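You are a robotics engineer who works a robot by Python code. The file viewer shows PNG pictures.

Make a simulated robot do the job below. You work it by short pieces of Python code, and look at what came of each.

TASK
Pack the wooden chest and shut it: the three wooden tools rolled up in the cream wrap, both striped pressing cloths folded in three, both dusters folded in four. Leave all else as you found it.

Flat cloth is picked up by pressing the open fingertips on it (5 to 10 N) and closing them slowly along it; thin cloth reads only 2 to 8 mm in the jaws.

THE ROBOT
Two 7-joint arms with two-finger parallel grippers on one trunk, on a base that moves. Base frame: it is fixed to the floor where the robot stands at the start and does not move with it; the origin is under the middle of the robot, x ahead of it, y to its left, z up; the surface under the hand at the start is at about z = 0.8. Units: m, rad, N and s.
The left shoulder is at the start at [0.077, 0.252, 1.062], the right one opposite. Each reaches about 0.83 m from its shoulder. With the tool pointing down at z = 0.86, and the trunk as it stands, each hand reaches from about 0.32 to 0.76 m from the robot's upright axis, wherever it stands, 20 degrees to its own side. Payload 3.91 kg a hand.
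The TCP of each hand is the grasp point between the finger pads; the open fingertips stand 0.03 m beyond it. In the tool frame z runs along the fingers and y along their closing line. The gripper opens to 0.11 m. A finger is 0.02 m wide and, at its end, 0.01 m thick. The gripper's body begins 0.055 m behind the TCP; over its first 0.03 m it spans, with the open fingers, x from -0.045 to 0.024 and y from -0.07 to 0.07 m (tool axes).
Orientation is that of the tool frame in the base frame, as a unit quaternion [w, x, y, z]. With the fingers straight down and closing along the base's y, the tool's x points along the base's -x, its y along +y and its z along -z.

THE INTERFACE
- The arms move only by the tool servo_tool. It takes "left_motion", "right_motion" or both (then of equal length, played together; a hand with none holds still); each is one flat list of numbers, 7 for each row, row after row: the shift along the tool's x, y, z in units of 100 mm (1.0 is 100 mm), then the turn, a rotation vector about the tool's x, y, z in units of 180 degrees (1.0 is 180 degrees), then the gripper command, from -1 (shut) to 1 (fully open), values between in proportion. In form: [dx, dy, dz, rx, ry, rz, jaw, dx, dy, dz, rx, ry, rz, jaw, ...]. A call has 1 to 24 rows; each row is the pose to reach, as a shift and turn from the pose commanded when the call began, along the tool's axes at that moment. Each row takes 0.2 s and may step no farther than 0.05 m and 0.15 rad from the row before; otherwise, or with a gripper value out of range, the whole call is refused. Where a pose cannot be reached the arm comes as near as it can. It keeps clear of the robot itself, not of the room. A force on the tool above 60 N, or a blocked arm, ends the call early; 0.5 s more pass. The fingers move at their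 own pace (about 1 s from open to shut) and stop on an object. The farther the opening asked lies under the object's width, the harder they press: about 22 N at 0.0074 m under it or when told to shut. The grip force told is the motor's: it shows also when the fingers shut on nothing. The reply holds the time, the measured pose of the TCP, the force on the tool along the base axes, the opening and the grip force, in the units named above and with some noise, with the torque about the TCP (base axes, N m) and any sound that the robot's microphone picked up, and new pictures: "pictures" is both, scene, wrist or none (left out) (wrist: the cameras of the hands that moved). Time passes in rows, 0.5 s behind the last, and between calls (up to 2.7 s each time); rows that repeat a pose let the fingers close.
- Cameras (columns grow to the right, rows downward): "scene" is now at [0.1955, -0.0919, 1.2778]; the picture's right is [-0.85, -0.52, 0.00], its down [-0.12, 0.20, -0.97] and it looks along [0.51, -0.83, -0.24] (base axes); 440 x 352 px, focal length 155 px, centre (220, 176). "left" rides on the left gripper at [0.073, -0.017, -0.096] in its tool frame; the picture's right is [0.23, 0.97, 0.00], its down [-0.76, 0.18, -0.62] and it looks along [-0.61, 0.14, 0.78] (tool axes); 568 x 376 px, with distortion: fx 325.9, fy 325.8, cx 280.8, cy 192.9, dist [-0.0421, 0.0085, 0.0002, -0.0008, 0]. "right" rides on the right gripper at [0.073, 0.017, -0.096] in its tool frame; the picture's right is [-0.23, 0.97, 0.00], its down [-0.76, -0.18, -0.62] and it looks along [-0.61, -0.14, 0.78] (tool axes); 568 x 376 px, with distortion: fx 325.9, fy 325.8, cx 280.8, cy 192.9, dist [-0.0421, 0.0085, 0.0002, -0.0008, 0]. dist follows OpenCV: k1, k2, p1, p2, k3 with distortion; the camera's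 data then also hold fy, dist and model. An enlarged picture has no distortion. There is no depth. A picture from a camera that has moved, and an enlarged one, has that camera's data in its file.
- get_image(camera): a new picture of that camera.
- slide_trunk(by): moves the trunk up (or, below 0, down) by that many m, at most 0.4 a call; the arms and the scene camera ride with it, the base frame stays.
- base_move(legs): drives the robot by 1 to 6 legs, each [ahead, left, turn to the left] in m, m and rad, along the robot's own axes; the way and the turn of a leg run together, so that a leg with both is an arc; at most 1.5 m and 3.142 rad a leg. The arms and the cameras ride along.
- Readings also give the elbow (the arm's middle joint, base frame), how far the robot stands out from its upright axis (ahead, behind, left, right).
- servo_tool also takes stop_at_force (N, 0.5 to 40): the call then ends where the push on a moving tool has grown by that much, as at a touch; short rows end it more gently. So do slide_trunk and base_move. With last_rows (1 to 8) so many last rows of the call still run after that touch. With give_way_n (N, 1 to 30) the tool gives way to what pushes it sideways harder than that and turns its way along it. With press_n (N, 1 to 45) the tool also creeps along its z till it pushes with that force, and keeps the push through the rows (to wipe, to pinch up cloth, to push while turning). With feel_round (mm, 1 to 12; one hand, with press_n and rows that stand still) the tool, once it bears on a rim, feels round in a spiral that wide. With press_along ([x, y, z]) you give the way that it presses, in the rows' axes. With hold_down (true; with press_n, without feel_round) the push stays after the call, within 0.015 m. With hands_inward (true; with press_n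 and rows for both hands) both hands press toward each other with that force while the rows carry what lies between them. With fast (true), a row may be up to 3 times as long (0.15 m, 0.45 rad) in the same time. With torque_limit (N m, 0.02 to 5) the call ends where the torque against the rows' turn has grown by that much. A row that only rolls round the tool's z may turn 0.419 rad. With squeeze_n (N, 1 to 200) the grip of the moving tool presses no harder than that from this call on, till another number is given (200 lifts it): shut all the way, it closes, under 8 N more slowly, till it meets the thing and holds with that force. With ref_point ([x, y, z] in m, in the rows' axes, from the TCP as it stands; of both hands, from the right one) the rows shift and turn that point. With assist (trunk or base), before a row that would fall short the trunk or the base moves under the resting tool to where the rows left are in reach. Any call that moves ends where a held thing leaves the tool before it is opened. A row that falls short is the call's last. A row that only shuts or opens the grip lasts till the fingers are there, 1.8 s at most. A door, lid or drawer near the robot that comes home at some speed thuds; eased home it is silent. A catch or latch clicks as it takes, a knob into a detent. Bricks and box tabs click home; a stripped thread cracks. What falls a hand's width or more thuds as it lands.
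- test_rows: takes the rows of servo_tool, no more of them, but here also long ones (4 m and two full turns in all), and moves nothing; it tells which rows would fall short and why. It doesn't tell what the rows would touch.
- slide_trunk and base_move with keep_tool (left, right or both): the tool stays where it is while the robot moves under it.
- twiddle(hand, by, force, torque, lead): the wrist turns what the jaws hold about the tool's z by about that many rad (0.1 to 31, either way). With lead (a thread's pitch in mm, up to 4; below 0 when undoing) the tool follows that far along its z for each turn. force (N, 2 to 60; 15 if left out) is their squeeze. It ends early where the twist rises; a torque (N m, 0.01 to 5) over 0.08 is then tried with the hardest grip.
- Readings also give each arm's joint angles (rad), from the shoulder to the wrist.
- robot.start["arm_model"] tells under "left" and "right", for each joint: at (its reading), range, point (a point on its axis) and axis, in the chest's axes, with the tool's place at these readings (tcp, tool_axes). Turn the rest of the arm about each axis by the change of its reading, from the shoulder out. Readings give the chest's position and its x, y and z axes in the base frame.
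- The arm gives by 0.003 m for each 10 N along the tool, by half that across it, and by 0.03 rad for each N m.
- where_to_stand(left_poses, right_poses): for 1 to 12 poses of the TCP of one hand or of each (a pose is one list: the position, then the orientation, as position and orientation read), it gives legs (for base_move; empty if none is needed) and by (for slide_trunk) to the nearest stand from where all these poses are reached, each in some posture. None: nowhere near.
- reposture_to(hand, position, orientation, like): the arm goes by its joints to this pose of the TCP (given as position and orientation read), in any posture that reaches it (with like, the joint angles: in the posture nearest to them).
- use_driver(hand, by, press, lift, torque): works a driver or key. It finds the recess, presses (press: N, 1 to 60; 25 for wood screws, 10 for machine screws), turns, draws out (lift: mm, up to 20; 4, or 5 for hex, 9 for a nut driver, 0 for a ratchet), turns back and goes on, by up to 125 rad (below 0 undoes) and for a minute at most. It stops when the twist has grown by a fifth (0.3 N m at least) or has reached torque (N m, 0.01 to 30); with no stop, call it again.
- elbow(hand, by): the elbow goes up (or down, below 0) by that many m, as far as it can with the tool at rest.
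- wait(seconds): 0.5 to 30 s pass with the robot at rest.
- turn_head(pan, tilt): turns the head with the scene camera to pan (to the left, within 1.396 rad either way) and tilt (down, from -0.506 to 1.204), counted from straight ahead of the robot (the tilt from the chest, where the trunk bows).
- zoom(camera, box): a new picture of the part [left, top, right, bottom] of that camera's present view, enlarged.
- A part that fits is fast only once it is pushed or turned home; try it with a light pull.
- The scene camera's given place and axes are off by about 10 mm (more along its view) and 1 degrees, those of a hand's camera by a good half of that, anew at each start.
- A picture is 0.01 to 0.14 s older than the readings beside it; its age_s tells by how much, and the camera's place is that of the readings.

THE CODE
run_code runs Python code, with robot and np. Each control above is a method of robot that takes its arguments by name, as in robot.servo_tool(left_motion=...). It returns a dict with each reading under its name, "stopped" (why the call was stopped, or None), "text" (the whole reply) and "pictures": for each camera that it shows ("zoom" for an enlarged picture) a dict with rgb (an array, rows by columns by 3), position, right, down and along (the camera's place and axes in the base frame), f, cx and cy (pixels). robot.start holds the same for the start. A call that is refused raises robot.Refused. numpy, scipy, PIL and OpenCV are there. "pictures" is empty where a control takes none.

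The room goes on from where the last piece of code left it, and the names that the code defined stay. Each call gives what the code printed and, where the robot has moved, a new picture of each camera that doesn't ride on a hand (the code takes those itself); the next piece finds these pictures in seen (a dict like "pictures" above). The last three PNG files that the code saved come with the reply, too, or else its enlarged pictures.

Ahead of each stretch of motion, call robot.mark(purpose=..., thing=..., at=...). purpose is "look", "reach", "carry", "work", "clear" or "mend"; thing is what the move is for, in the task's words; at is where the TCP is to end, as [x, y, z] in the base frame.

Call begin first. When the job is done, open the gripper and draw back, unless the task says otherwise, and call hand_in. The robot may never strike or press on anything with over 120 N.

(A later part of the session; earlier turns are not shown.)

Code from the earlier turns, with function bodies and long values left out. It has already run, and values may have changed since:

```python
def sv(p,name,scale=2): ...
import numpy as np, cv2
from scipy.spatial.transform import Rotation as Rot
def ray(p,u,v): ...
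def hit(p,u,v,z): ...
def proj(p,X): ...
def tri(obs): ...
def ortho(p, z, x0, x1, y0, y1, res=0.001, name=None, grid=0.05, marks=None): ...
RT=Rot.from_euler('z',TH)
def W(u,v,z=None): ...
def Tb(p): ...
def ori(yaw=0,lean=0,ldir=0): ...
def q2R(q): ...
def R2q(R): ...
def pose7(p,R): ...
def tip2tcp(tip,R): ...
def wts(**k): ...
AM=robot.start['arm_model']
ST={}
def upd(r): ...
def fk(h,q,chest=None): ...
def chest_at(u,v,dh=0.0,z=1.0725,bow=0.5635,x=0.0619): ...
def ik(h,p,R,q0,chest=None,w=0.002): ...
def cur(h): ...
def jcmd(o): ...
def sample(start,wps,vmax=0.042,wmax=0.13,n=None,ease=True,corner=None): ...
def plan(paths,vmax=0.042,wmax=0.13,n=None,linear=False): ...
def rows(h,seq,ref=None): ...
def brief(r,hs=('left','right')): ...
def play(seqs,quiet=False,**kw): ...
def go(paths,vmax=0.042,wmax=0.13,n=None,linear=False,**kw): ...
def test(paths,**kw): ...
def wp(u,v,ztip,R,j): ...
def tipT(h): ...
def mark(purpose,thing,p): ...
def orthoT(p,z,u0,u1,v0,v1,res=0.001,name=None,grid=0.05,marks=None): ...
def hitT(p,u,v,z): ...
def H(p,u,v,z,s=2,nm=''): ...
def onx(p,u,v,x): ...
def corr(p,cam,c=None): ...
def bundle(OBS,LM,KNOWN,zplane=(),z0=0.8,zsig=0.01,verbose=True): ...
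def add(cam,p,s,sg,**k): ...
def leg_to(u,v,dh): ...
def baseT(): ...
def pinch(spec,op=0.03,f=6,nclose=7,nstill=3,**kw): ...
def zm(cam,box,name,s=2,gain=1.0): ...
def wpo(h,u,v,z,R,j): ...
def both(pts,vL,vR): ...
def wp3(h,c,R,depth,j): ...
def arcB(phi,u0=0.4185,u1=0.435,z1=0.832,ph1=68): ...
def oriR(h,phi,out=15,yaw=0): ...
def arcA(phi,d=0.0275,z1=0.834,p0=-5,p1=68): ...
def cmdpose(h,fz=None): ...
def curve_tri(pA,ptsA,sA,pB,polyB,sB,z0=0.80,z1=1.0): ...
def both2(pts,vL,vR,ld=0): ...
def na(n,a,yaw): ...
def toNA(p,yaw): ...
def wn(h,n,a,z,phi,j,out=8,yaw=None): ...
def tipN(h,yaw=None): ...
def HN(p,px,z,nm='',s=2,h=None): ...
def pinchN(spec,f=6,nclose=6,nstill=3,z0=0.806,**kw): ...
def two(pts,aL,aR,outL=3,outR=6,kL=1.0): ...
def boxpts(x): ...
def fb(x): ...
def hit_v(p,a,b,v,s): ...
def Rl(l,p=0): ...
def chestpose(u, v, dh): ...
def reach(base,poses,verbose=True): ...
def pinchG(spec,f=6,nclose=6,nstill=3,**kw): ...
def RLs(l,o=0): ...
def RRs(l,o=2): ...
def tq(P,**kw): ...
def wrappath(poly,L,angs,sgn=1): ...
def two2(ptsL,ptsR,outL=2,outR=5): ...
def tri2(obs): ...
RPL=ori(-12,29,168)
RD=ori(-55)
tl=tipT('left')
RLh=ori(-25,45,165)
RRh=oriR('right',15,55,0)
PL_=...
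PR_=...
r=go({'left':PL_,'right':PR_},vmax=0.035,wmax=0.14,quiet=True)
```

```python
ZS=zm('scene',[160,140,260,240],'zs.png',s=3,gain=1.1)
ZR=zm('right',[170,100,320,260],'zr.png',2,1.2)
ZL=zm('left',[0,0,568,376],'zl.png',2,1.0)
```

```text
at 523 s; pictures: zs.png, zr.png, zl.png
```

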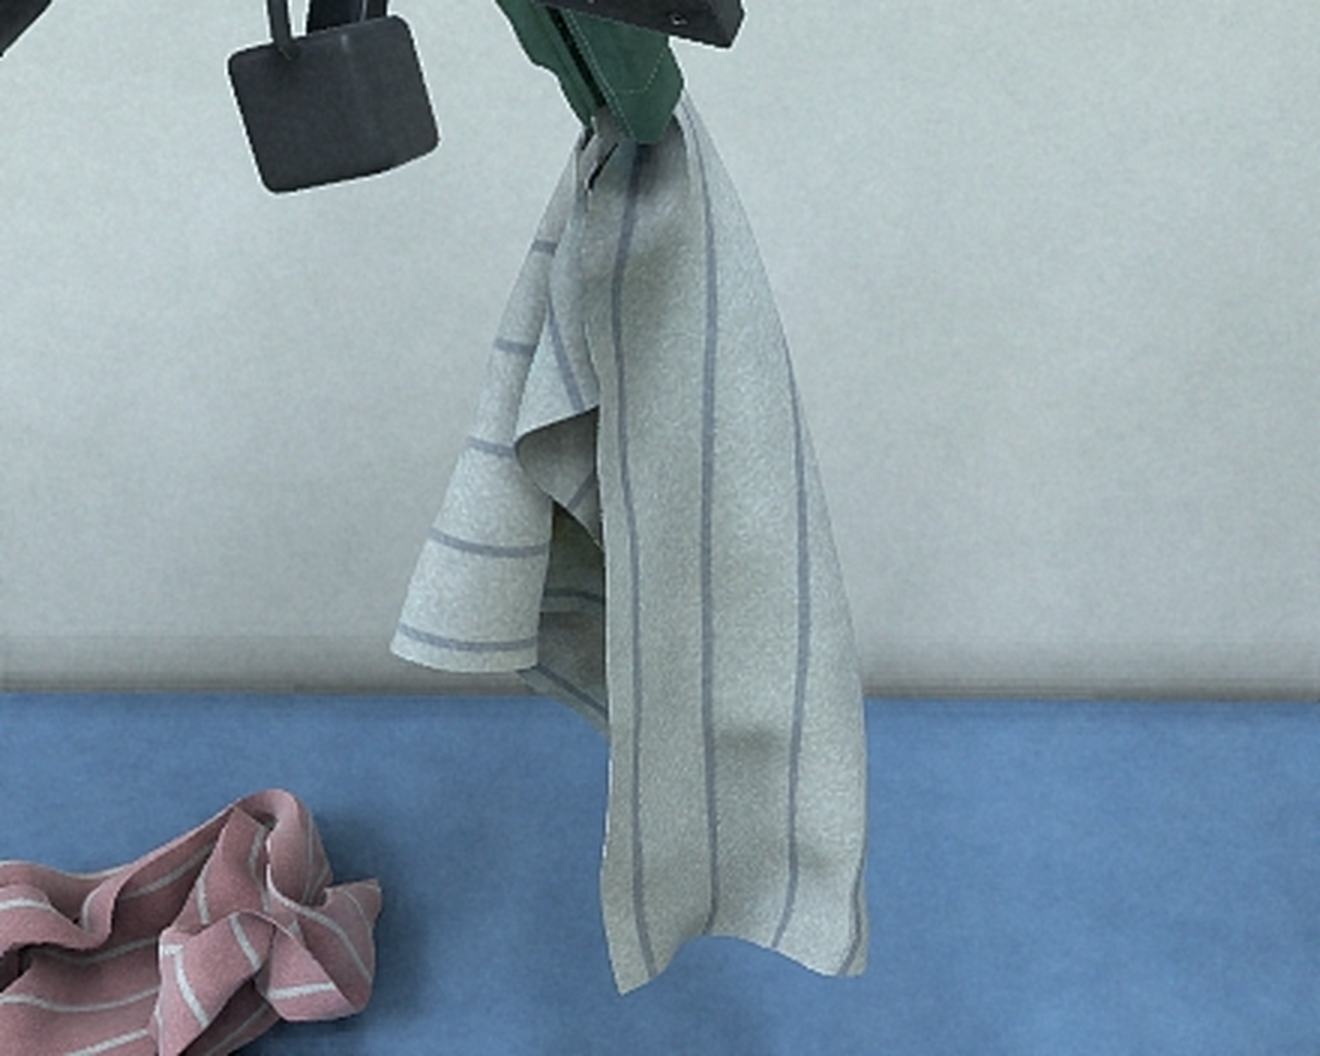

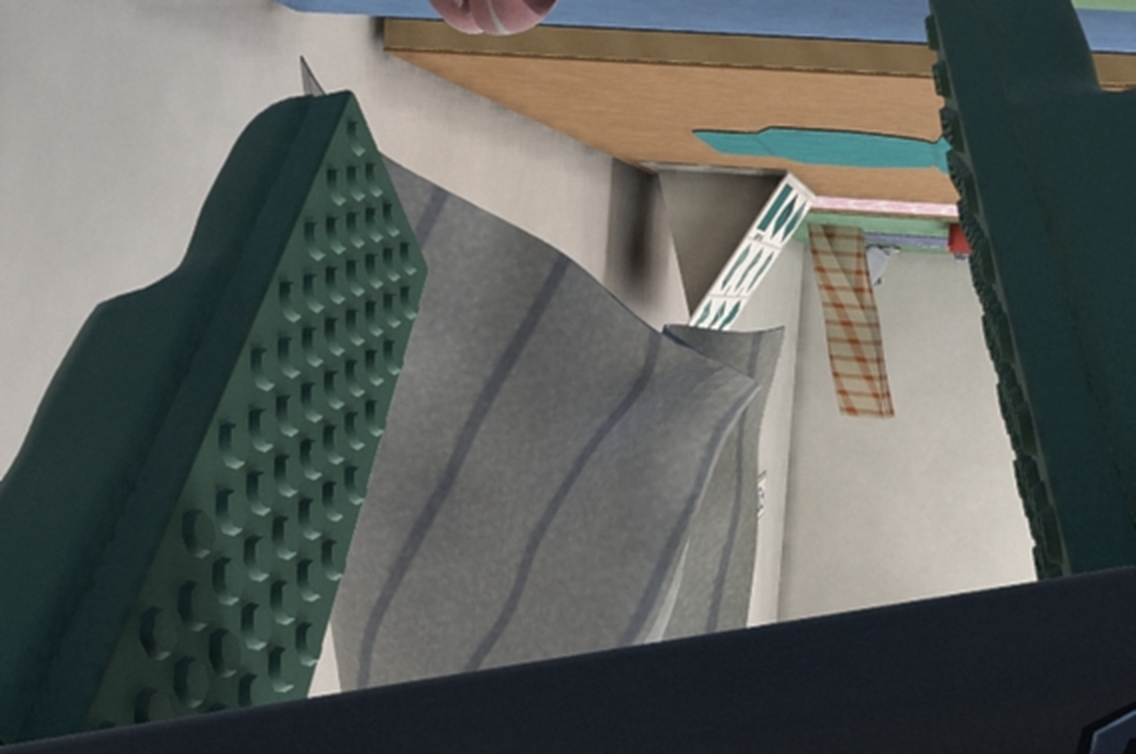

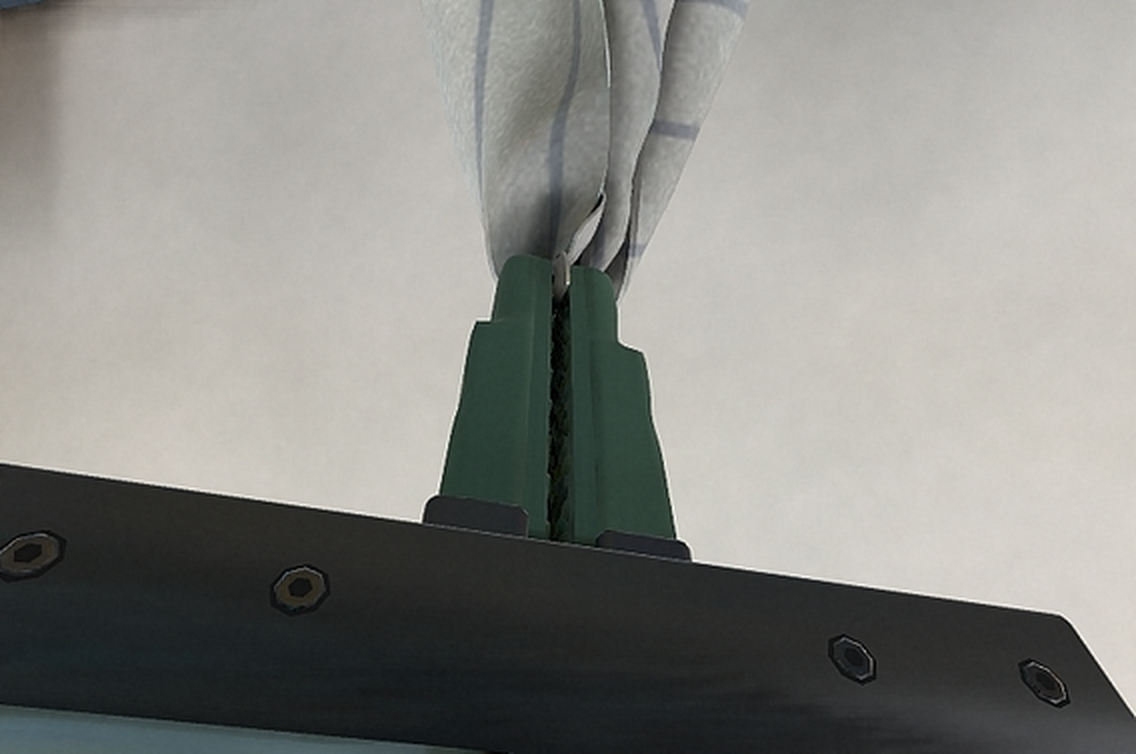

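```python
for nm,a,b in [('A',(622,995),(783,327)),('stripe1',(653,976),(757,331)),('stripe2',(712,936),(690,326)),('turn',(865,972),(756,385)),('stripe4',(842,974),(750,385))]:
    print(nm,tri2([(ZS,*a,3),(ZR,*b,2)]))
def hit_u(p,a,b,u,s):
    o,d=ray(p,a/s,b/s); o=Tb(o); d=Tb(d); return (o+d*(u-o[0])/d[0]).round(4)
print('C?',hit_v(ZR,302,57,0.22,2), hit_v(ZR,302,57,0.25,2))
print('B',hit_u(ZS,392,652,0.68,3),hit_u(ZS,535,667,0.68,3))
print(tipT('left'))
```

```text
A (array([0.6407, 0.2539, 0.965 ]), [0.0043, 0.0043])
stripe1 (array([0.6466, 0.2443, 0.9666]), [0.0038, 0.0038])
stripe2 (array([0.6617, 0.2258, 0.9673]), [0.0023, 0.0023])
turn (array([0.6389, 0.1762, 0.9768]), [0.003, 0.003])
stripe4 (array([0.64  , 0.1833, 0.9764]), [0.0042, 0.0042])
C? [0.7606 0.22   0.9118] [0.7737 0.25   0.9076]
B [0.68   0.329  1.0638] [0.68   0.2837 1.059 ]
[0.66771136 0.24940343 1.24877306]
at 523 s; pictures: none, as the robot has not moved
```

```python
def oriZX(z,x):
    z=np.array(z,float); z/=np.linalg.norm(z); x=np.array(x,float); x=x-z*(x@z); x/=np.linalg.norm(x)
    return RT*Rot.from_matrix(np.c_[x,np.cross(z,x),z])
def dirAE(az,el): 
    az,el=np.radians([az,el]); return np.array([np.cos(el)*np.cos(az),np.cos(el)*np.sin(az),np.sin(el)])
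def axT(R): return RT.inv().apply(R.apply(np.eye(3))).round(2)
print(np.round(AM['right']['range'],2)); print(np.round(AM['left']['range'],2))
RL2=ori(105,25,160)
PL_=[wp(0.65,0.245,1.27,ori(10,38,163),0),wp(0.62,0.235,1.31,ori(60,30,162),0),wp(0.60,0.23,1.35,RL2,0)]
RA=oriZX(dirAE(45,35),[0,0,1])
PR_=[wp(0.60,0.02,0.97,oriZX(dirAE(68,-20),[0.6,-0.5,-0.3]),0.05),wp(0.56,0.07,0.99,oriZX(dirAE(55,5),[0.7,-0.6,0.4]),0.05),wp(0.52,0.13,1.01,RA,0.05)]
t=test({'left':PL_,'right':PR_},wmax=0.14)
ch=chestpose(*baseT()[0],baseT()[1])
for h,P in (('left',PL_),('right',PR_)):
    q=np.array(ST[h+'_joint angles'])
    for w in P:
        for _ in range(3): q,e=ik(h,w[0],w[1],q,ch)
        pts=fk(h,q,ch)[2]; print(h,q.round(2),round(e,4),'elb',Tb(pts[3]).round(2),'wr',Tb(pts[5]).round(2))
```

```text
[[-1.15  2.97]
 [-0.4   2.57]
 [-2.57  2.57]
 [ 0.03  2.51]
 [-2.86  2.86]
 [-2.01  2.01]
 [-3.    3.  ]]
[[-1.15  2.97]
 [-0.4   2.57]
 [-2.57  2.57]
 [ 0.03  2.51]
 [-2.86  2.86]
 [-2.01  2.01]
 [-3.    3.  ]]
N 22 right hand would fall short: row 13, 14, 15, 16, 17, 18, 19, 20, 21, 22 (row 13: joint 7 at its end (1 is at the shoulder); short by 0.003 m and 0.052 rad; another posture of the arm reaches the last pose; with assist the robot looks for a place from which the rows are in reach)
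left [ 2.21  0.28 -1.08  1.39  1.22 -1.69  1.21] 0.0 elb [0.4  0.51 1.27] wr [0.52 0.28 1.44]
left [ 2.29  0.15 -0.98  1.2   1.28 -1.89  2.03] 0.0 elb [0.4  0.47 1.3 ] wr [0.52 0.27 1.5 ]
left [ 2.39  0.05 -0.91  0.99  1.29 -2.01  2.74] 0.0 elb [0.39 0.44 1.33] wr [0.51 0.26 1.55]
right [ 0.92  0.75 -0.43  1.71  1.78 -0.99 -2.02] 0.0 elb [ 0.24 -0.28  0.97] wr [ 0.52 -0.17  1.05]
right [ 0.48  0.29 -0.05  1.98  1.57 -0.83 -3.  ] 0.0011 elb [ 0.15 -0.15  0.86] wr [ 0.43 -0.11  0.97]
right [ 0.51  0.47 -0.65  1.89  0.33  0.5  -3.  ] 0.0 elb [ 0.15 -0.19  0.88] wr [0.39 0.   0.88]
at 523 s; pictures: scene
```

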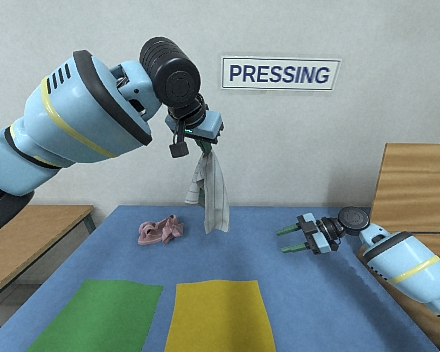

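```python
def chain(h,P,q=None,base=None):
    ch=chestpose(*baseT()[0],baseT()[1]) if base is None else chestpose(*base)
    q=np.array(ST[h+'_joint angles']) if q is None else q
    for w in P:
        for _ in range(3): q,e=ik(h,w[0],w[1],q,ch)
        pts=fk(h,q,ch)[2]; print(h,q.round(2),round(e,4),'elb',Tb(pts[3]).round(2),'wr',Tb(pts[5]).round(2))
    return q
RL2=ori(72,33,163)
PL_=[wp(0.655,0.245,1.27,ori(5,41,164),0),wp(0.635,0.235,1.305,ori(40,36,163),0),wp(0.62,0.23,1.335,RL2,0)]
RA=oriZX(dirAE(42,30),[0,0,-1])
PR_=[wp(0.60,0.04,0.965,oriZX(dirAE(68,-15),[0,0,-1]),0.05),wp(0.57,0.10,0.985,oriZX(dirAE(55,8),[0,0,-1]),0.05),wp(0.545,0.145,1.005,RA,0.05)]
t=test({'left':PL_,'right':PR_},wmax=0.13)
chain('left',PL_); chain('right',PR_+[wp(0.62,0.21,1.06,RA,0.05)])
```

```text
N 14 every row is in reach
left [ 2.2   0.29 -1.09  1.43  1.18 -1.66  1.13] 0.0 elb [0.4  0.52 1.27] wr [0.52 0.28 1.44]
left [ 2.26  0.2  -1.01  1.29  1.22 -1.8   1.7 ] 0.0 elb [0.4  0.49 1.29] wr [0.51 0.27 1.48]
left [ 2.32  0.12 -0.94  1.16  1.22 -1.89  2.21] 0.0 elb [0.4  0.46 1.31] wr [0.51 0.27 1.52]
right [ 0.92  0.76 -0.52  1.71  1.9  -0.85 -1.  ] 0.0 elb [ 0.24 -0.28  0.97] wr [ 0.52 -0.16  1.02]
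right [ 0.58  0.52 -0.38  1.92  1.88 -0.46 -1.21] 0.0 elb [ 0.17 -0.21  0.89] wr [ 0.45 -0.08  0.95]
right [ 0.34 -0.06 -0.18  1.88  2.06 -0.59 -1.9 ] 0.0 elb [ 0.1  -0.03  0.84] wr [0.4  0.02 0.89]
right [ 0.63 -0.13 -0.29  1.69  1.94 -0.42 -1.81] 0.0 elb [ 0.2  -0.    0.86] wr [0.48 0.08 0.95]
at 523 s; pictures: scene
```

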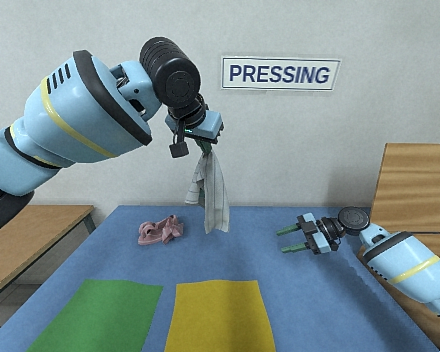

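```python
RL2=ori(88,33,163)
PL_=[wp(0.655,0.245,1.275,ori(10,41,164),0),wp(0.635,0.235,1.315,ori(50,36,163),0),wp(0.62,0.23,1.345,RL2,0)]
RA=oriZX(dirAE(62,20),[0,0,-1])
PR_=[wp(0.605,0.03,0.975,oriZX(dirAE(72,-15),[0,0,-1]),0.05),wp(0.58,0.07,1.0,oriZX(dirAE(66,5),[0,0,-1]),0.05),wp(0.565,0.105,1.025,RA,0.05)]
t=test({'left':PL_,'right':PR_},wmax=0.12)
chain('right',PR_)
if 'every row' in t['text']:
    r=go({'left':PL_,'right':PR_},wmax=0.12,quiet=True); brief(r)
    ZS=zm('scene',[150,95,290,235],'zs.png',s=3,gain=1.1)
    ZR=zm('right',[0,0,568,376],'zr.png',2,1.1)
```

```text
N 17 every row is in reach
right [ 0.97  0.75 -0.51  1.62  1.97 -0.97 -1.08] 0.0 elb [ 0.25 -0.27  0.98] wr [ 0.54 -0.17  1.03]
right [ 0.71  0.59 -0.33  1.78  2.07 -0.75 -1.25] 0.0 elb [ 0.21 -0.23  0.92] wr [ 0.49 -0.13  0.98]
right [ 0.59  0.36 -0.25  1.82  2.13 -0.7  -1.46] 0.0 elb [ 0.18 -0.17  0.87] wr [ 0.47 -0.08  0.95]
t=526.6 
 left T[0.6042 0.2358 1.371 ] z^[ 0.52 -0.16 -0.84] open 0.0021 grip 22.5 F[ 4.8 -0.6 -7.7] q[ 2.4   0.14 -1.05  1.13  1.33 -1.84  2.49] elbowT[0.39 0.47 1.33]
 right T[0.5505 0.0798 1.0153] z^[0.44 0.83 0.34] open 0.0490 grip 0.1 F[0.2 0.1 1. ] q[ 0.6   0.38 -0.27  1.83  2.15 -0.68 -1.47] elbowT[ 0.18 -0.17  0.88]
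  > left joints allow a turn about the tool's z of: [5.411, -0.524]
  > right joints allow a turn about the tool's z of: [4.887, -1.745]
at 528 s; pictures: scene, zs.png, zr.png
```

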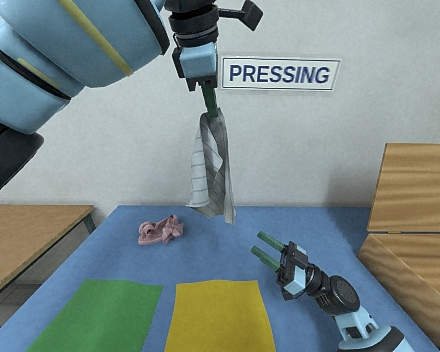

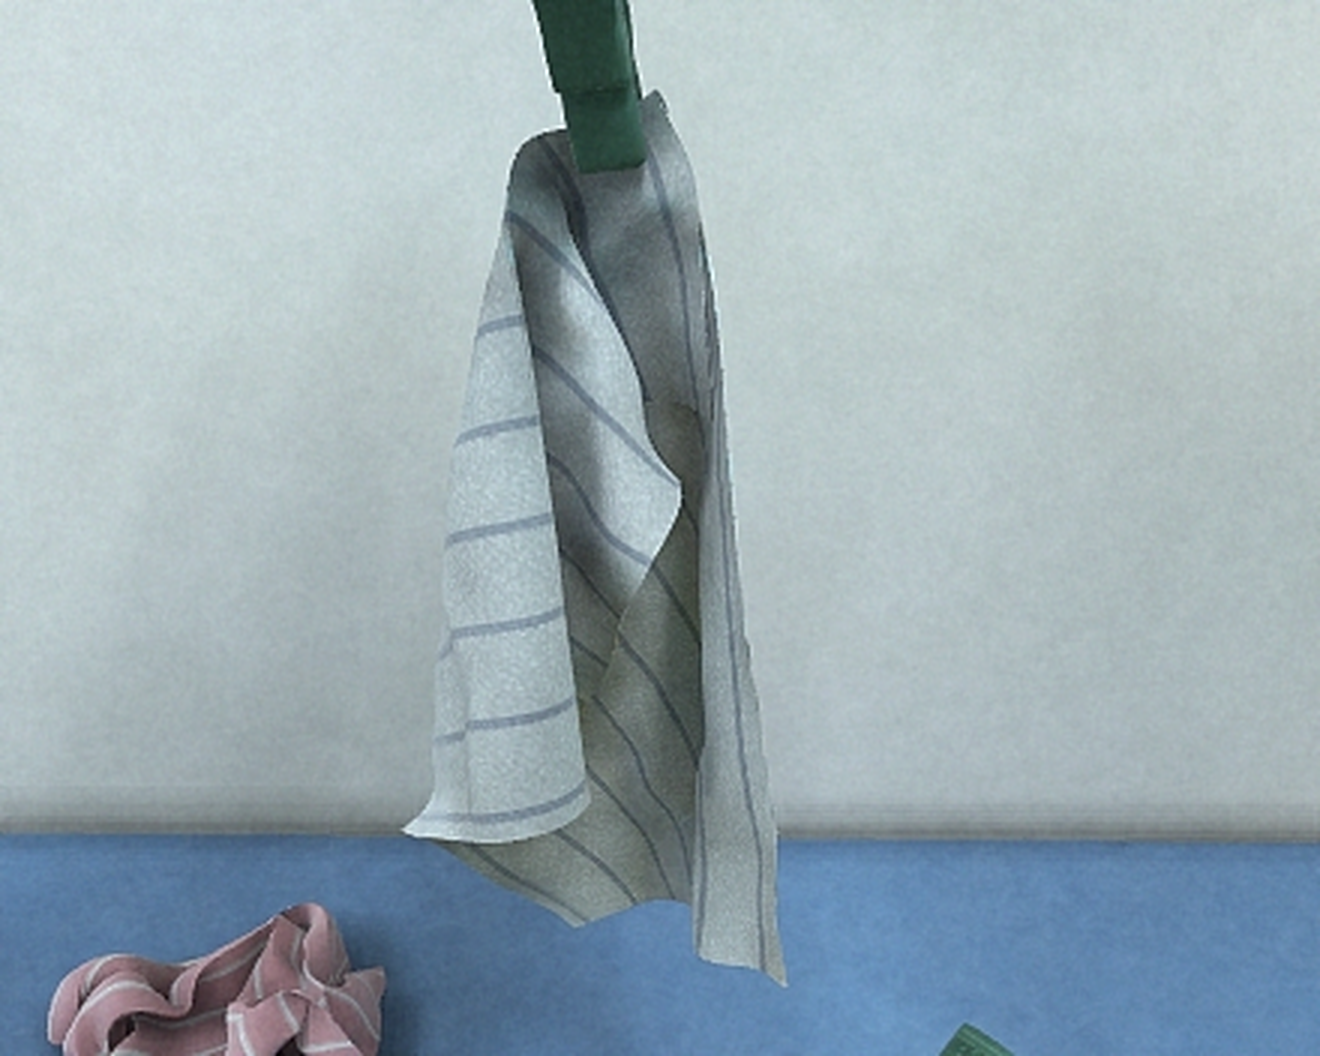

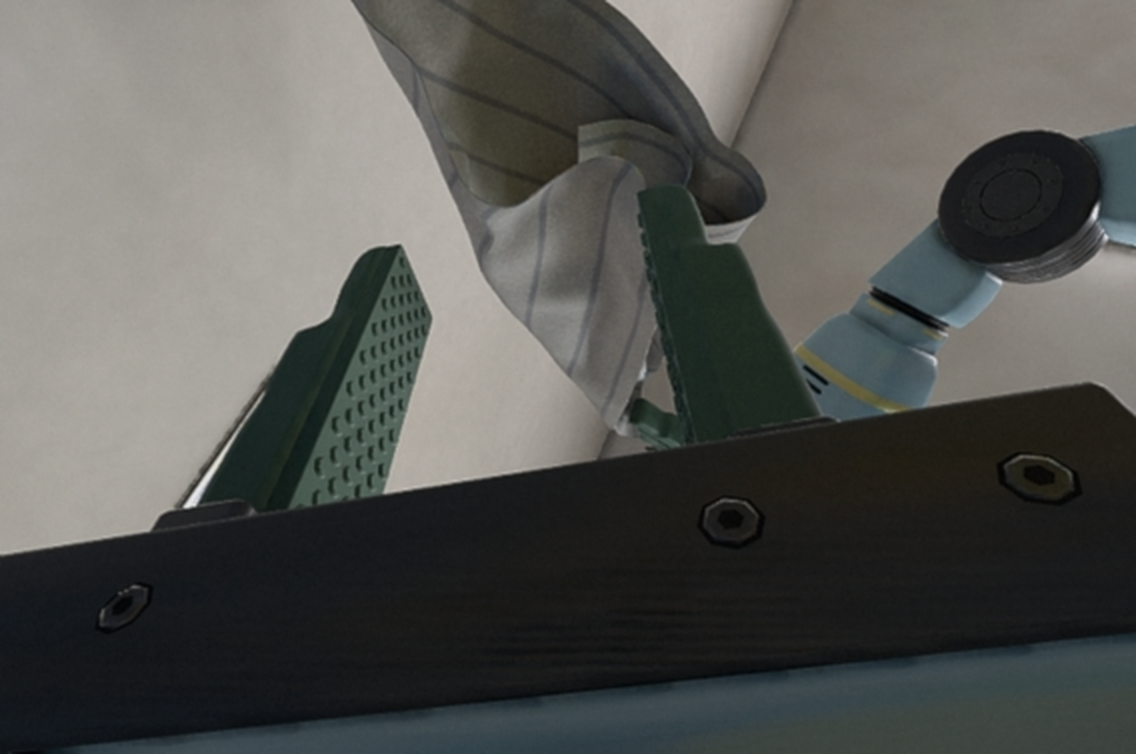

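```python
ZR=zm('right',[220,30,400,230],'zr.png',2,1.3)
ZS=zm('scene',[205,190,255,240],'zs.png',s=2.5,gain=1.1)
ZL=zm('left',[0,0,568,376],'zl.png',2,1.0)
```

```text
at 528 s; pictures: zr.png, zs.png, zl.png
```

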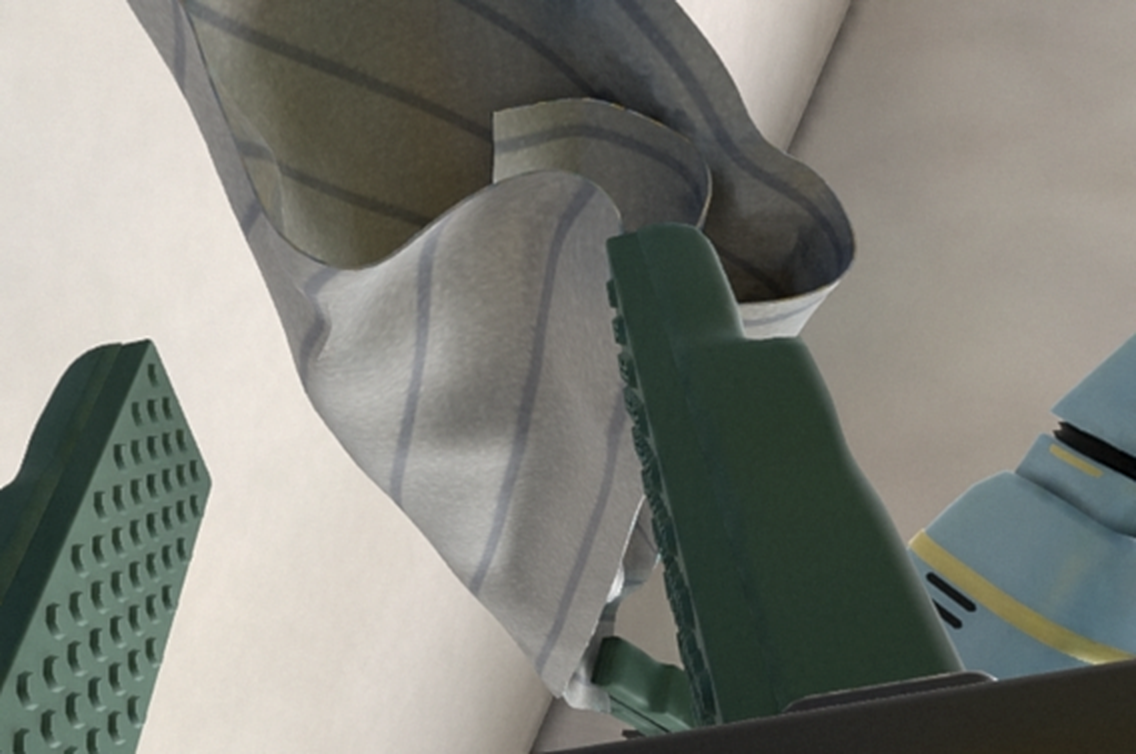

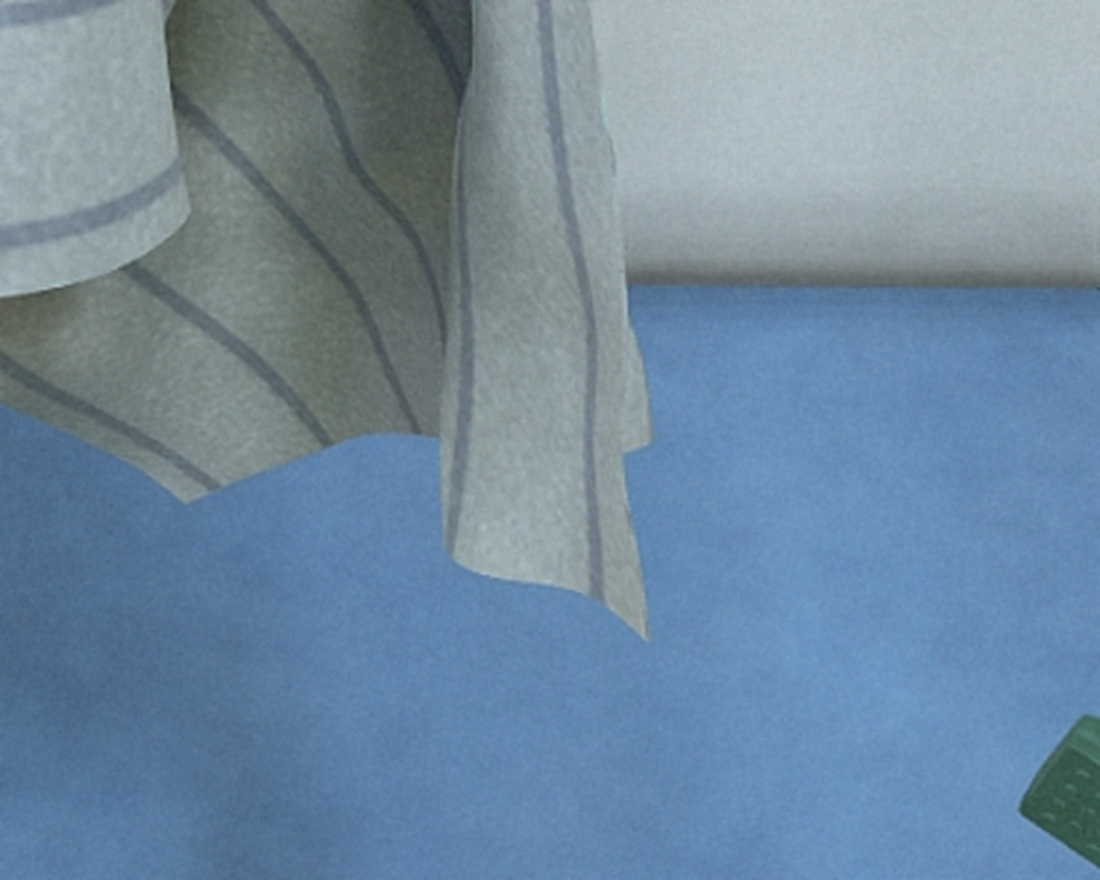

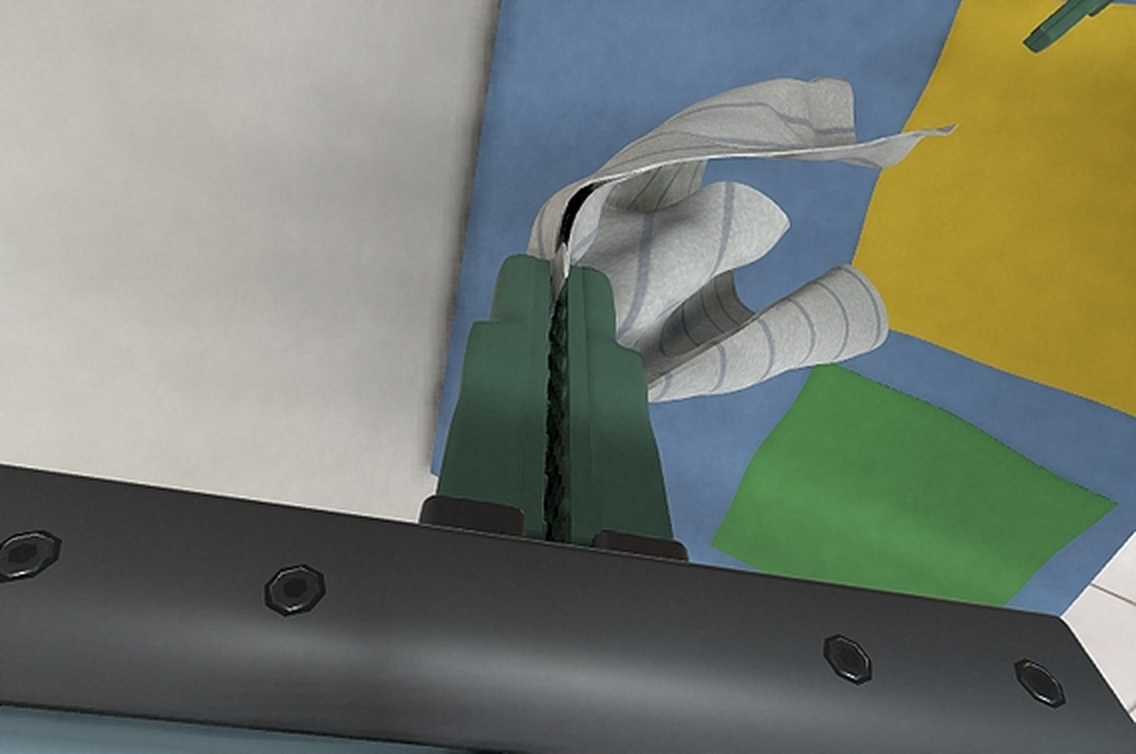

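```python
print('A',tri2([(ZS,649,641,2.5),(ZL,958,125,2)]))
print('s1',tri2([(ZS,598,598,2.5),(ZL,925,133,2)]))
print('s2',tri2([(ZS,451,552,2.5),(ZL,892,166,2)]),tri2([(ZS,451,552,2.5),(ZR,590,185,2)]),tri2([(ZL,892,166,2),(ZR,590,185,2)]))
print('turn',tri2([(ZS,652,442,2.5),(ZR,335,268,2)]))
print('edge up',tri2([(ZS,625,455,2.5),(ZL,885,138,2)]))
print(tipT('right'))
```

```text
A (array([0.5547, 0.1702, 1.0789]), [0.0012, 0.0012])
s1 (array([0.5669, 0.177 , 1.0757]), [0.0015, 0.0015])
s2 (array([0.5747, 0.1974, 1.077 ]), [0.0003, 0.0003]) (array([0.5795, 0.1954, 1.0755]), [0.003, 0.003]) (array([0.5779, 0.1955, 1.0777]), [0.0036, 0.0036])
turn (array([0.6137, 0.1606, 1.0686]), [0.0028, 0.0028])
edge up (array([0.5818, 0.1782, 1.0915]), [0.007, 0.007])
[0.56372675 0.10473666 1.02550058]
at 528 s; pictures: none, as the robot has not moved
```

```python
dA=dirAE(52,30); RA=oriZX(dA,[0,0,-1])
GA=np.array([0.568,0.181,1.093])
PR_=[wp(*(GA-0.075*dA+[0.012,-0.008,-0.003]),oriZX(dirAE(56,26),[0,0,-1]),0.045),wp(*(GA-0.045*dA),RA,0.045)]
chain('right',PR_+[wp(*GA,RA,0.045)])
mark('reach','grey striped pressing cloth',wp(*GA,RA,0)[0])
r=go({'right':PR_},vmax=0.025,quiet=True); brief(r,('right',))
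ZR=zm('right',[150,0,400,230],'zr.png',2,1.2)
ZS=zm('scene',[210,195,270,255],'zs.png',s=2.5,gain=1.1)
ZL=zm('left',[400,0,568,120],'zl.png',2,1.0)
```

```text
right [ 0.5   0.29 -0.27  1.97  2.11 -0.54 -1.52] 0.0 elb [ 0.15 -0.14  0.86] wr [ 0.43 -0.04  0.96]
right [ 0.51  0.17 -0.31  1.98  2.06 -0.46 -1.6 ] 0.0 elb [ 0.16 -0.1   0.85] wr [0.43 0.   0.96]
right [ 0.63  0.15 -0.4   1.92  2.   -0.37 -1.53] 0.0 elb [ 0.2  -0.09  0.86] wr [0.45 0.03 0.98]
t=529.0 
 right T[0.5282 0.1304 1.0554] z^[0.53 0.69 0.5 ] open 0.0450 grip 0.0 F[0.1 0.  0.9] q[ 0.51  0.16 -0.3   1.98  2.04 -0.47 -1.58] elbowT[ 0.16 -0.1   0.85]
  > right joints allow a turn about the tool's z of: [5.236, -1.571]
at 530 s; pictures: scene, zr.png, zs.png, zl.png
```

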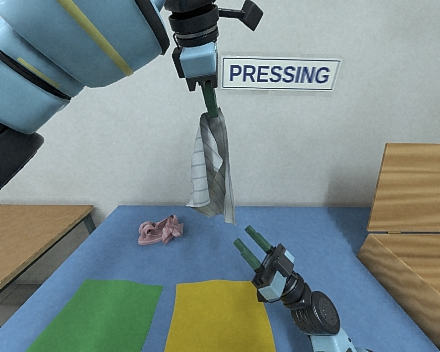

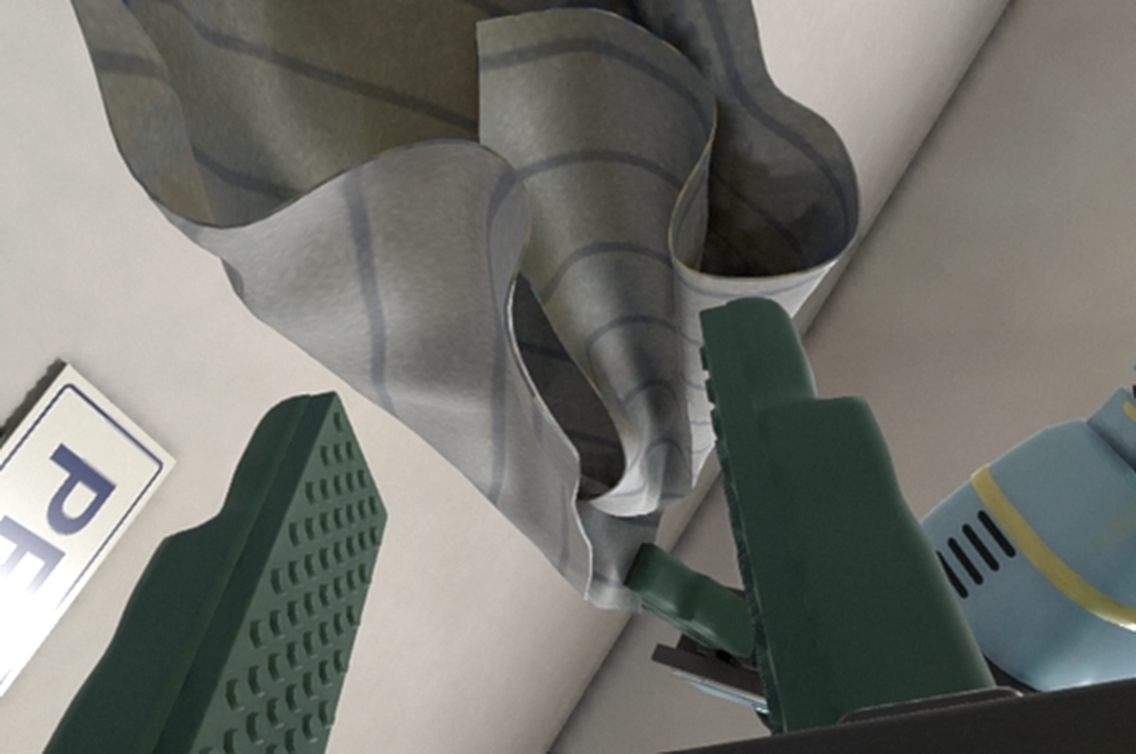

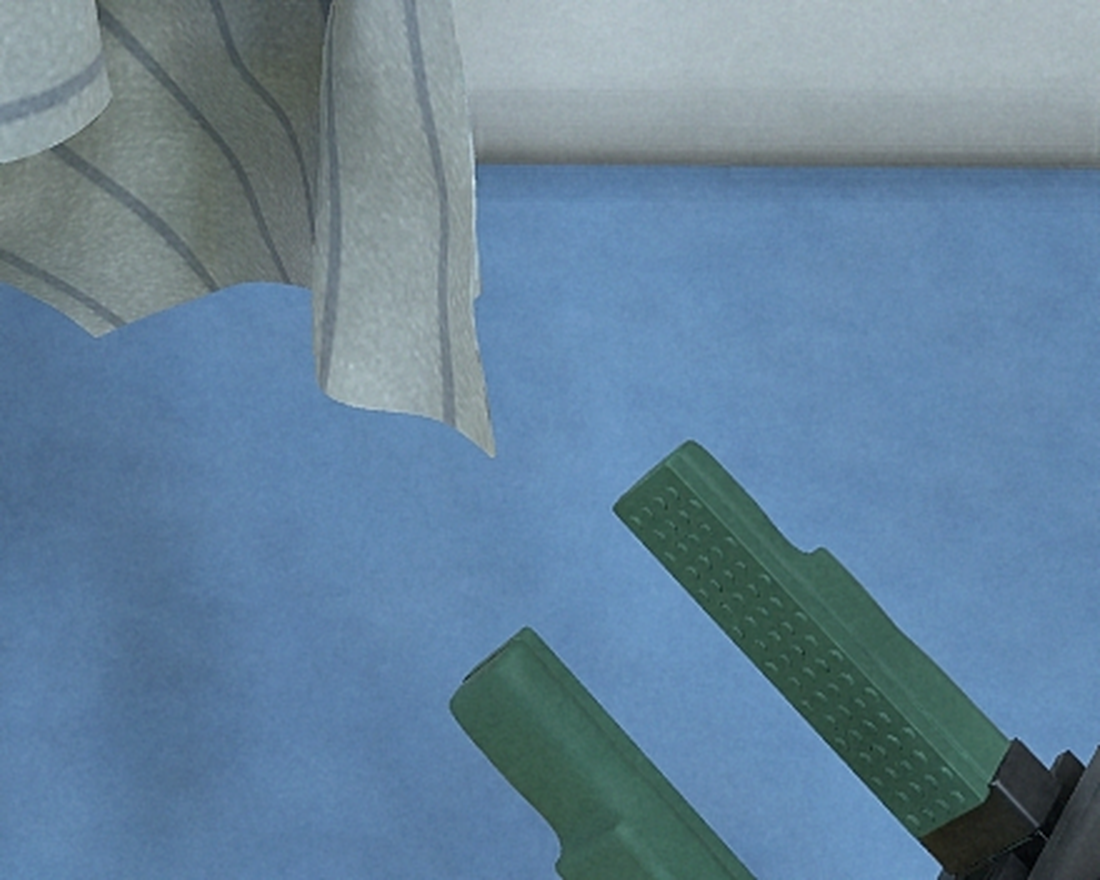

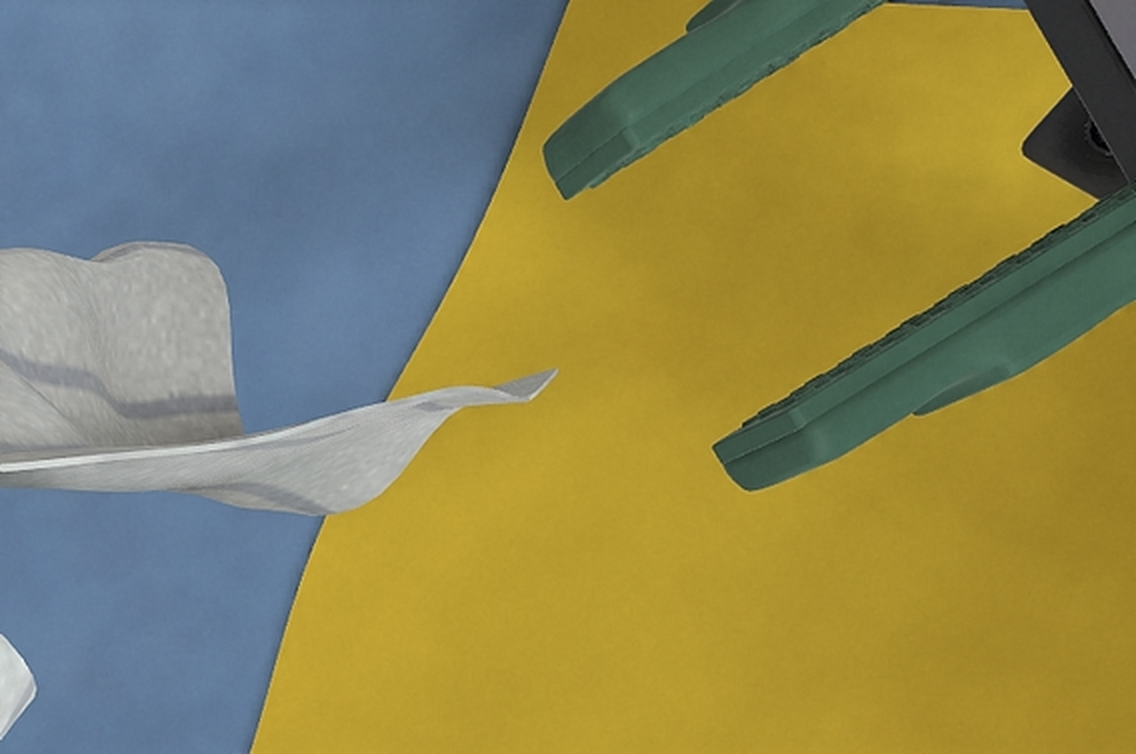

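```python
f1=tri2([(ZS,668,463,2.5),(ZL,568,198,2)]); f2=tri2([(ZS,527,627,2.5),(ZL,712,447,2)]); Ax=tri2([(ZS,494,457,2.5),(ZL,557,369,2)])
print(f1,f2,Ax)
t=tipT('right'); ax=RT.inv().apply(RA.apply(np.eye(3)))
told_up=t-0.01*ax[0]; mid=(f1[0]+f2[0])/2; print('told',told_up,'seen',mid,'off',told_up-mid)
Atold=Ax[0]+(told_up-mid); print(Atold,'in tool',ax@(Atold-t))
```

```text
(array([0.5649, 0.1401, 1.0698]), [0.0056, 0.0056]) (array([0.5287, 0.1689, 1.0677]), [0.0053, 0.0053]) (array([0.5557, 0.1684, 1.0788]), [0.0009, 0.0009])
told [0.5409792  0.14710244 1.07902147] seen [0.5468  0.1545  1.06875] off [-0.0058208  -0.00739756  0.01027147]
[0.5498792  0.16100244 1.08907147] in tool [-0.01048719  0.0015444   0.01925617]
at 530 s; pictures: none, as the robot has not moved
```

```python
F=[tri2([(ZS,*a,2.5),(ZL,*b,2)]) for a,b in [((613,510),(568,198)),((668,463),(635,148)),((465,680),(712,447)),((527,627),(790,410))]]
for f in F: print(f)
mid=np.mean([f[0] for f in F],0); print('told',t,'seen',mid,'off',t-mid)
Atold=Ax[0]+(t-mid); print(Atold,'in tool',ax@(Atold-t))
```

```text
(array([0.5659, 0.1438, 1.0567]), [0.0007, 0.0007])
(array([0.56  , 0.1366, 1.0741]), [0.0011, 0.0011])
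(array([0.5284, 0.1737, 1.0546]), [0.0004, 0.0004])
(array([0.5226, 0.1657, 1.0737]), [0.0011, 0.0011])
told [0.5440575  0.1510425  1.07036121] seen [0.544225 0.15495  1.064775] off [-0.0001675  -0.0039075   0.00558621]
[0.5555325  0.1644925  1.08438621] in tool [-0.00331428 -0.00076178  0.02230951]
at 530 s; pictures: none, as the robot has not moved
```

```python
GA=t+0.041*ax[2]-0.009*ax[0]
r=go({'right':[wp(*GA,RA,0.036)]},vmax=0.015,quiet=True)
r=play({'right':[wp(*GA,RA,0.018),wp(*GA,RA,0.0),wp(*GA,RA,0.0)]},quiet=True); brief(r,('right',))
ZS=zm('scene',[205,190,265,250],'zs.png',s=2.5,gain=1.1)
ZR=zm('right',[150,0,400,230],'zr.png',2,1.2)
```

```text
t=531.7 
 right T[0.5474 0.1546 1.0837] z^[0.53 0.68 0.5 ] open 0.0017 grip 22.1 F[-0.5  0.3  1. ] q[ 0.63  0.18 -0.4   1.95  2.   -0.35 -1.5 ] elbowT[ 0.2  -0.1   0.86]
  > right joints allow a turn about the tool's z of: [5.236, -1.571]
at 532 s; pictures: scene, zs.png, zr.png
```

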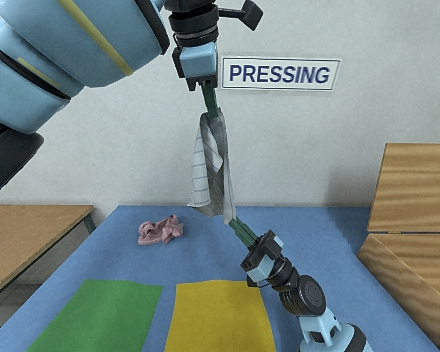

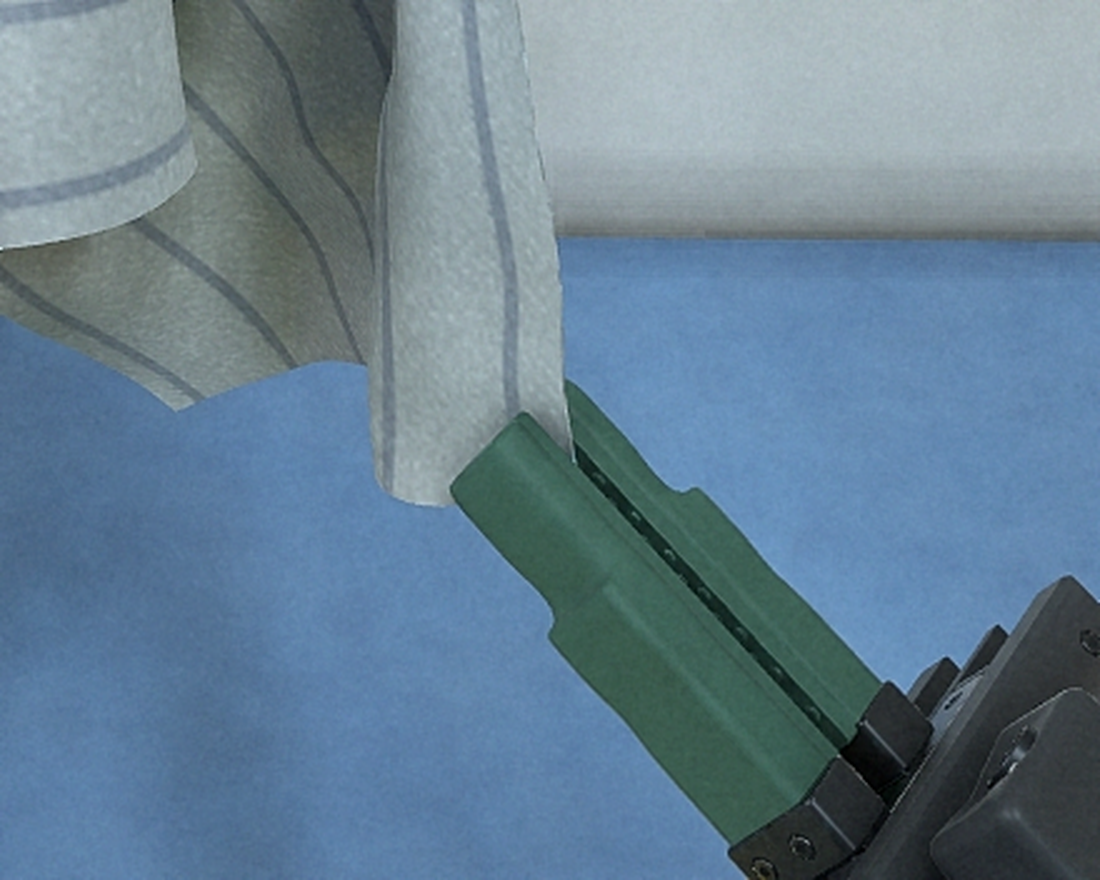

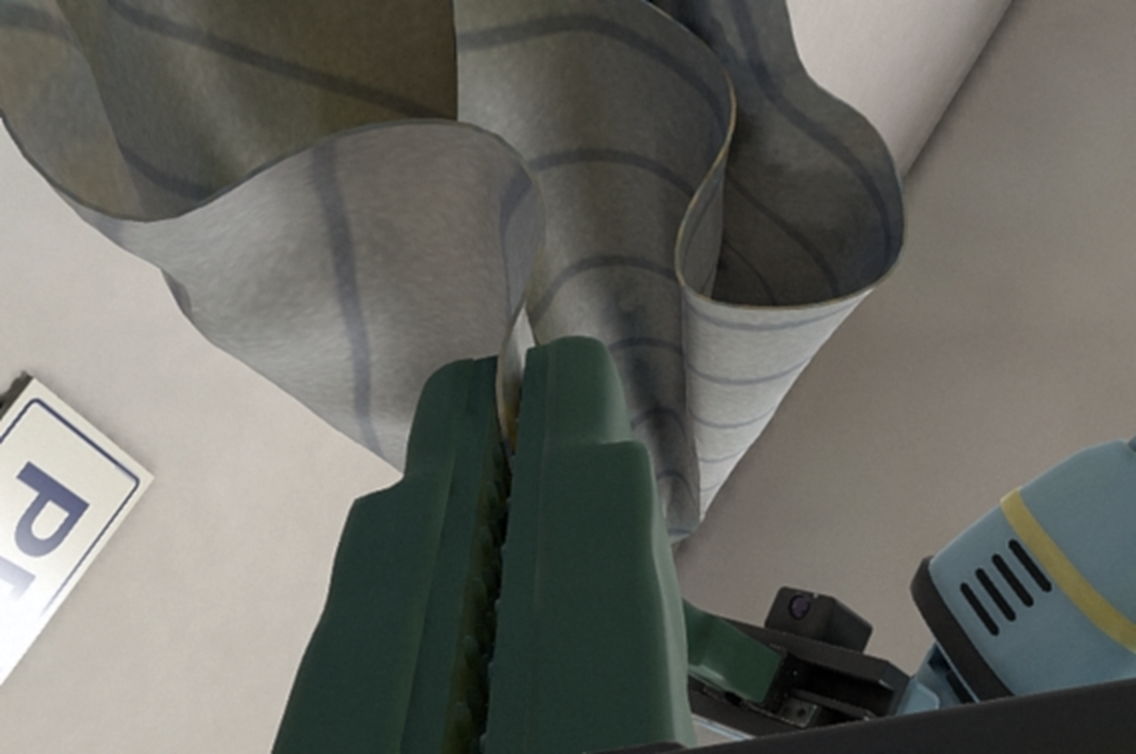

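```python
RRh=ori(-65,38,185)
RLs_=oriZX(dirAE(-55,-5),[0,0,-1])
print(axT(RRh)); print(axT(RLs_))
PR_=[wp(0.575,0.15,1.14,oriZX(dirAE(42,8),[-0.3,0.1,-1]),0),wp(0.595,0.12,1.20,oriZX(dirAE(28,-18),[-0.5,0.4,-0.8]),0),wp(0.61,0.11,1.265,oriZX(dirAE(15,-38),[-0.5,0.75,-0.5]),0),wp(0.615,0.11,1.31,ori(-55,40,187),0),wp(0.615,0.11,1.335,RRh,0)]
PL_=[wp(0.62,0.27,1.335,ori(60,35,163),0),wp(0.615,0.32,1.30,ori(30,40,160),0),wp(0.605,0.335,1.25,ori(5,46,155),0),wp(0.595,0.31,1.19,ori(-18,54,148),0),wp(0.59,0.28,1.15,ori(-35,62,140),0)]
for a,b in zip(PL_,PR_): print(np.linalg.norm(a[0]+a[1].apply([0,0,0.03])-b[0]-b[1].apply([0,0,0.03])).round(3),end=' ')
print()
t=test({'left':PL_,'right':PR_},wmax=0.14)
chain('left',PL_+[wp(0.53,0.27,1.06,RLs_,0.045)]); chain('right',PR_)
```

```text
[[-0.35  0.91 -0.21]
 [ 0.71  0.41  0.58]
 [ 0.61  0.05 -0.79]]
[[-0.05  0.07 -1.  ]
 [ 0.82  0.57  0.  ]
 [ 0.57 -0.82 -0.09]]
0.233 0.224 0.226 0.234 0.252 
N 18 every row is in reach
left [ 2.36  0.28 -1.06  1.28  1.35 -1.81  2.02] 0.0 elb [0.39 0.51 1.32] wr [0.5  0.31 1.52]
left [ 2.25  0.51 -1.05  1.58  1.36 -1.71  1.55] 0.0 elb [0.38 0.59 1.28] wr [0.48 0.37 1.47]
left [ 2.12  0.69 -1.04  1.84  1.32 -1.53  1.21] 0.0 elb [0.36 0.64 1.23] wr [0.46 0.4  1.4 ]
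left [ 1.95  0.79 -1.09  2.05  1.18 -1.27  0.95] 0.0 elb [0.34 0.66 1.19] wr [0.44 0.4  1.32]
left [ 1.81  0.83 -1.13  2.14  1.03 -1.    0.77] 0.0 elb [0.33 0.68 1.15] wr [0.44 0.4  1.25]
left [ 1.19  1.   -1.02  2.26  0.58 -0.28  0.6 ] 0.0 elb [0.25 0.71 1.05] wr [0.4  0.45 1.08]
right [ 1.45  0.83 -1.21  2.24  2.86  0.58 -1.41] 0.0 elb [ 0.31 -0.28  1.06] wr [0.41 0.   1.11]
right [ 2.97  0.54 -2.57  2.17  2.86  0.49  0.12] 0.0436 elb [ 0.27 -0.22  1.41] wr [ 0.43 -0.01  1.24]
right [ 2.97  0.49 -2.12  1.85  1.59 -0.87  2.13] 0.0 elb [ 0.27 -0.19  1.43] wr [0.44 0.07 1.4 ]
right [ 2.94  0.35 -2.02  1.5   1.91 -1.19  2.01] 0.0 elb [ 0.28 -0.15  1.43] wr [0.47 0.09 1.48]
right [ 2.95  0.3  -2.01  1.37  1.98 -1.27  2.09] 0.0 elb [ 0.28 -0.13  1.44] wr [0.48 0.1  1.51]
at 532 s; pictures: scene
```

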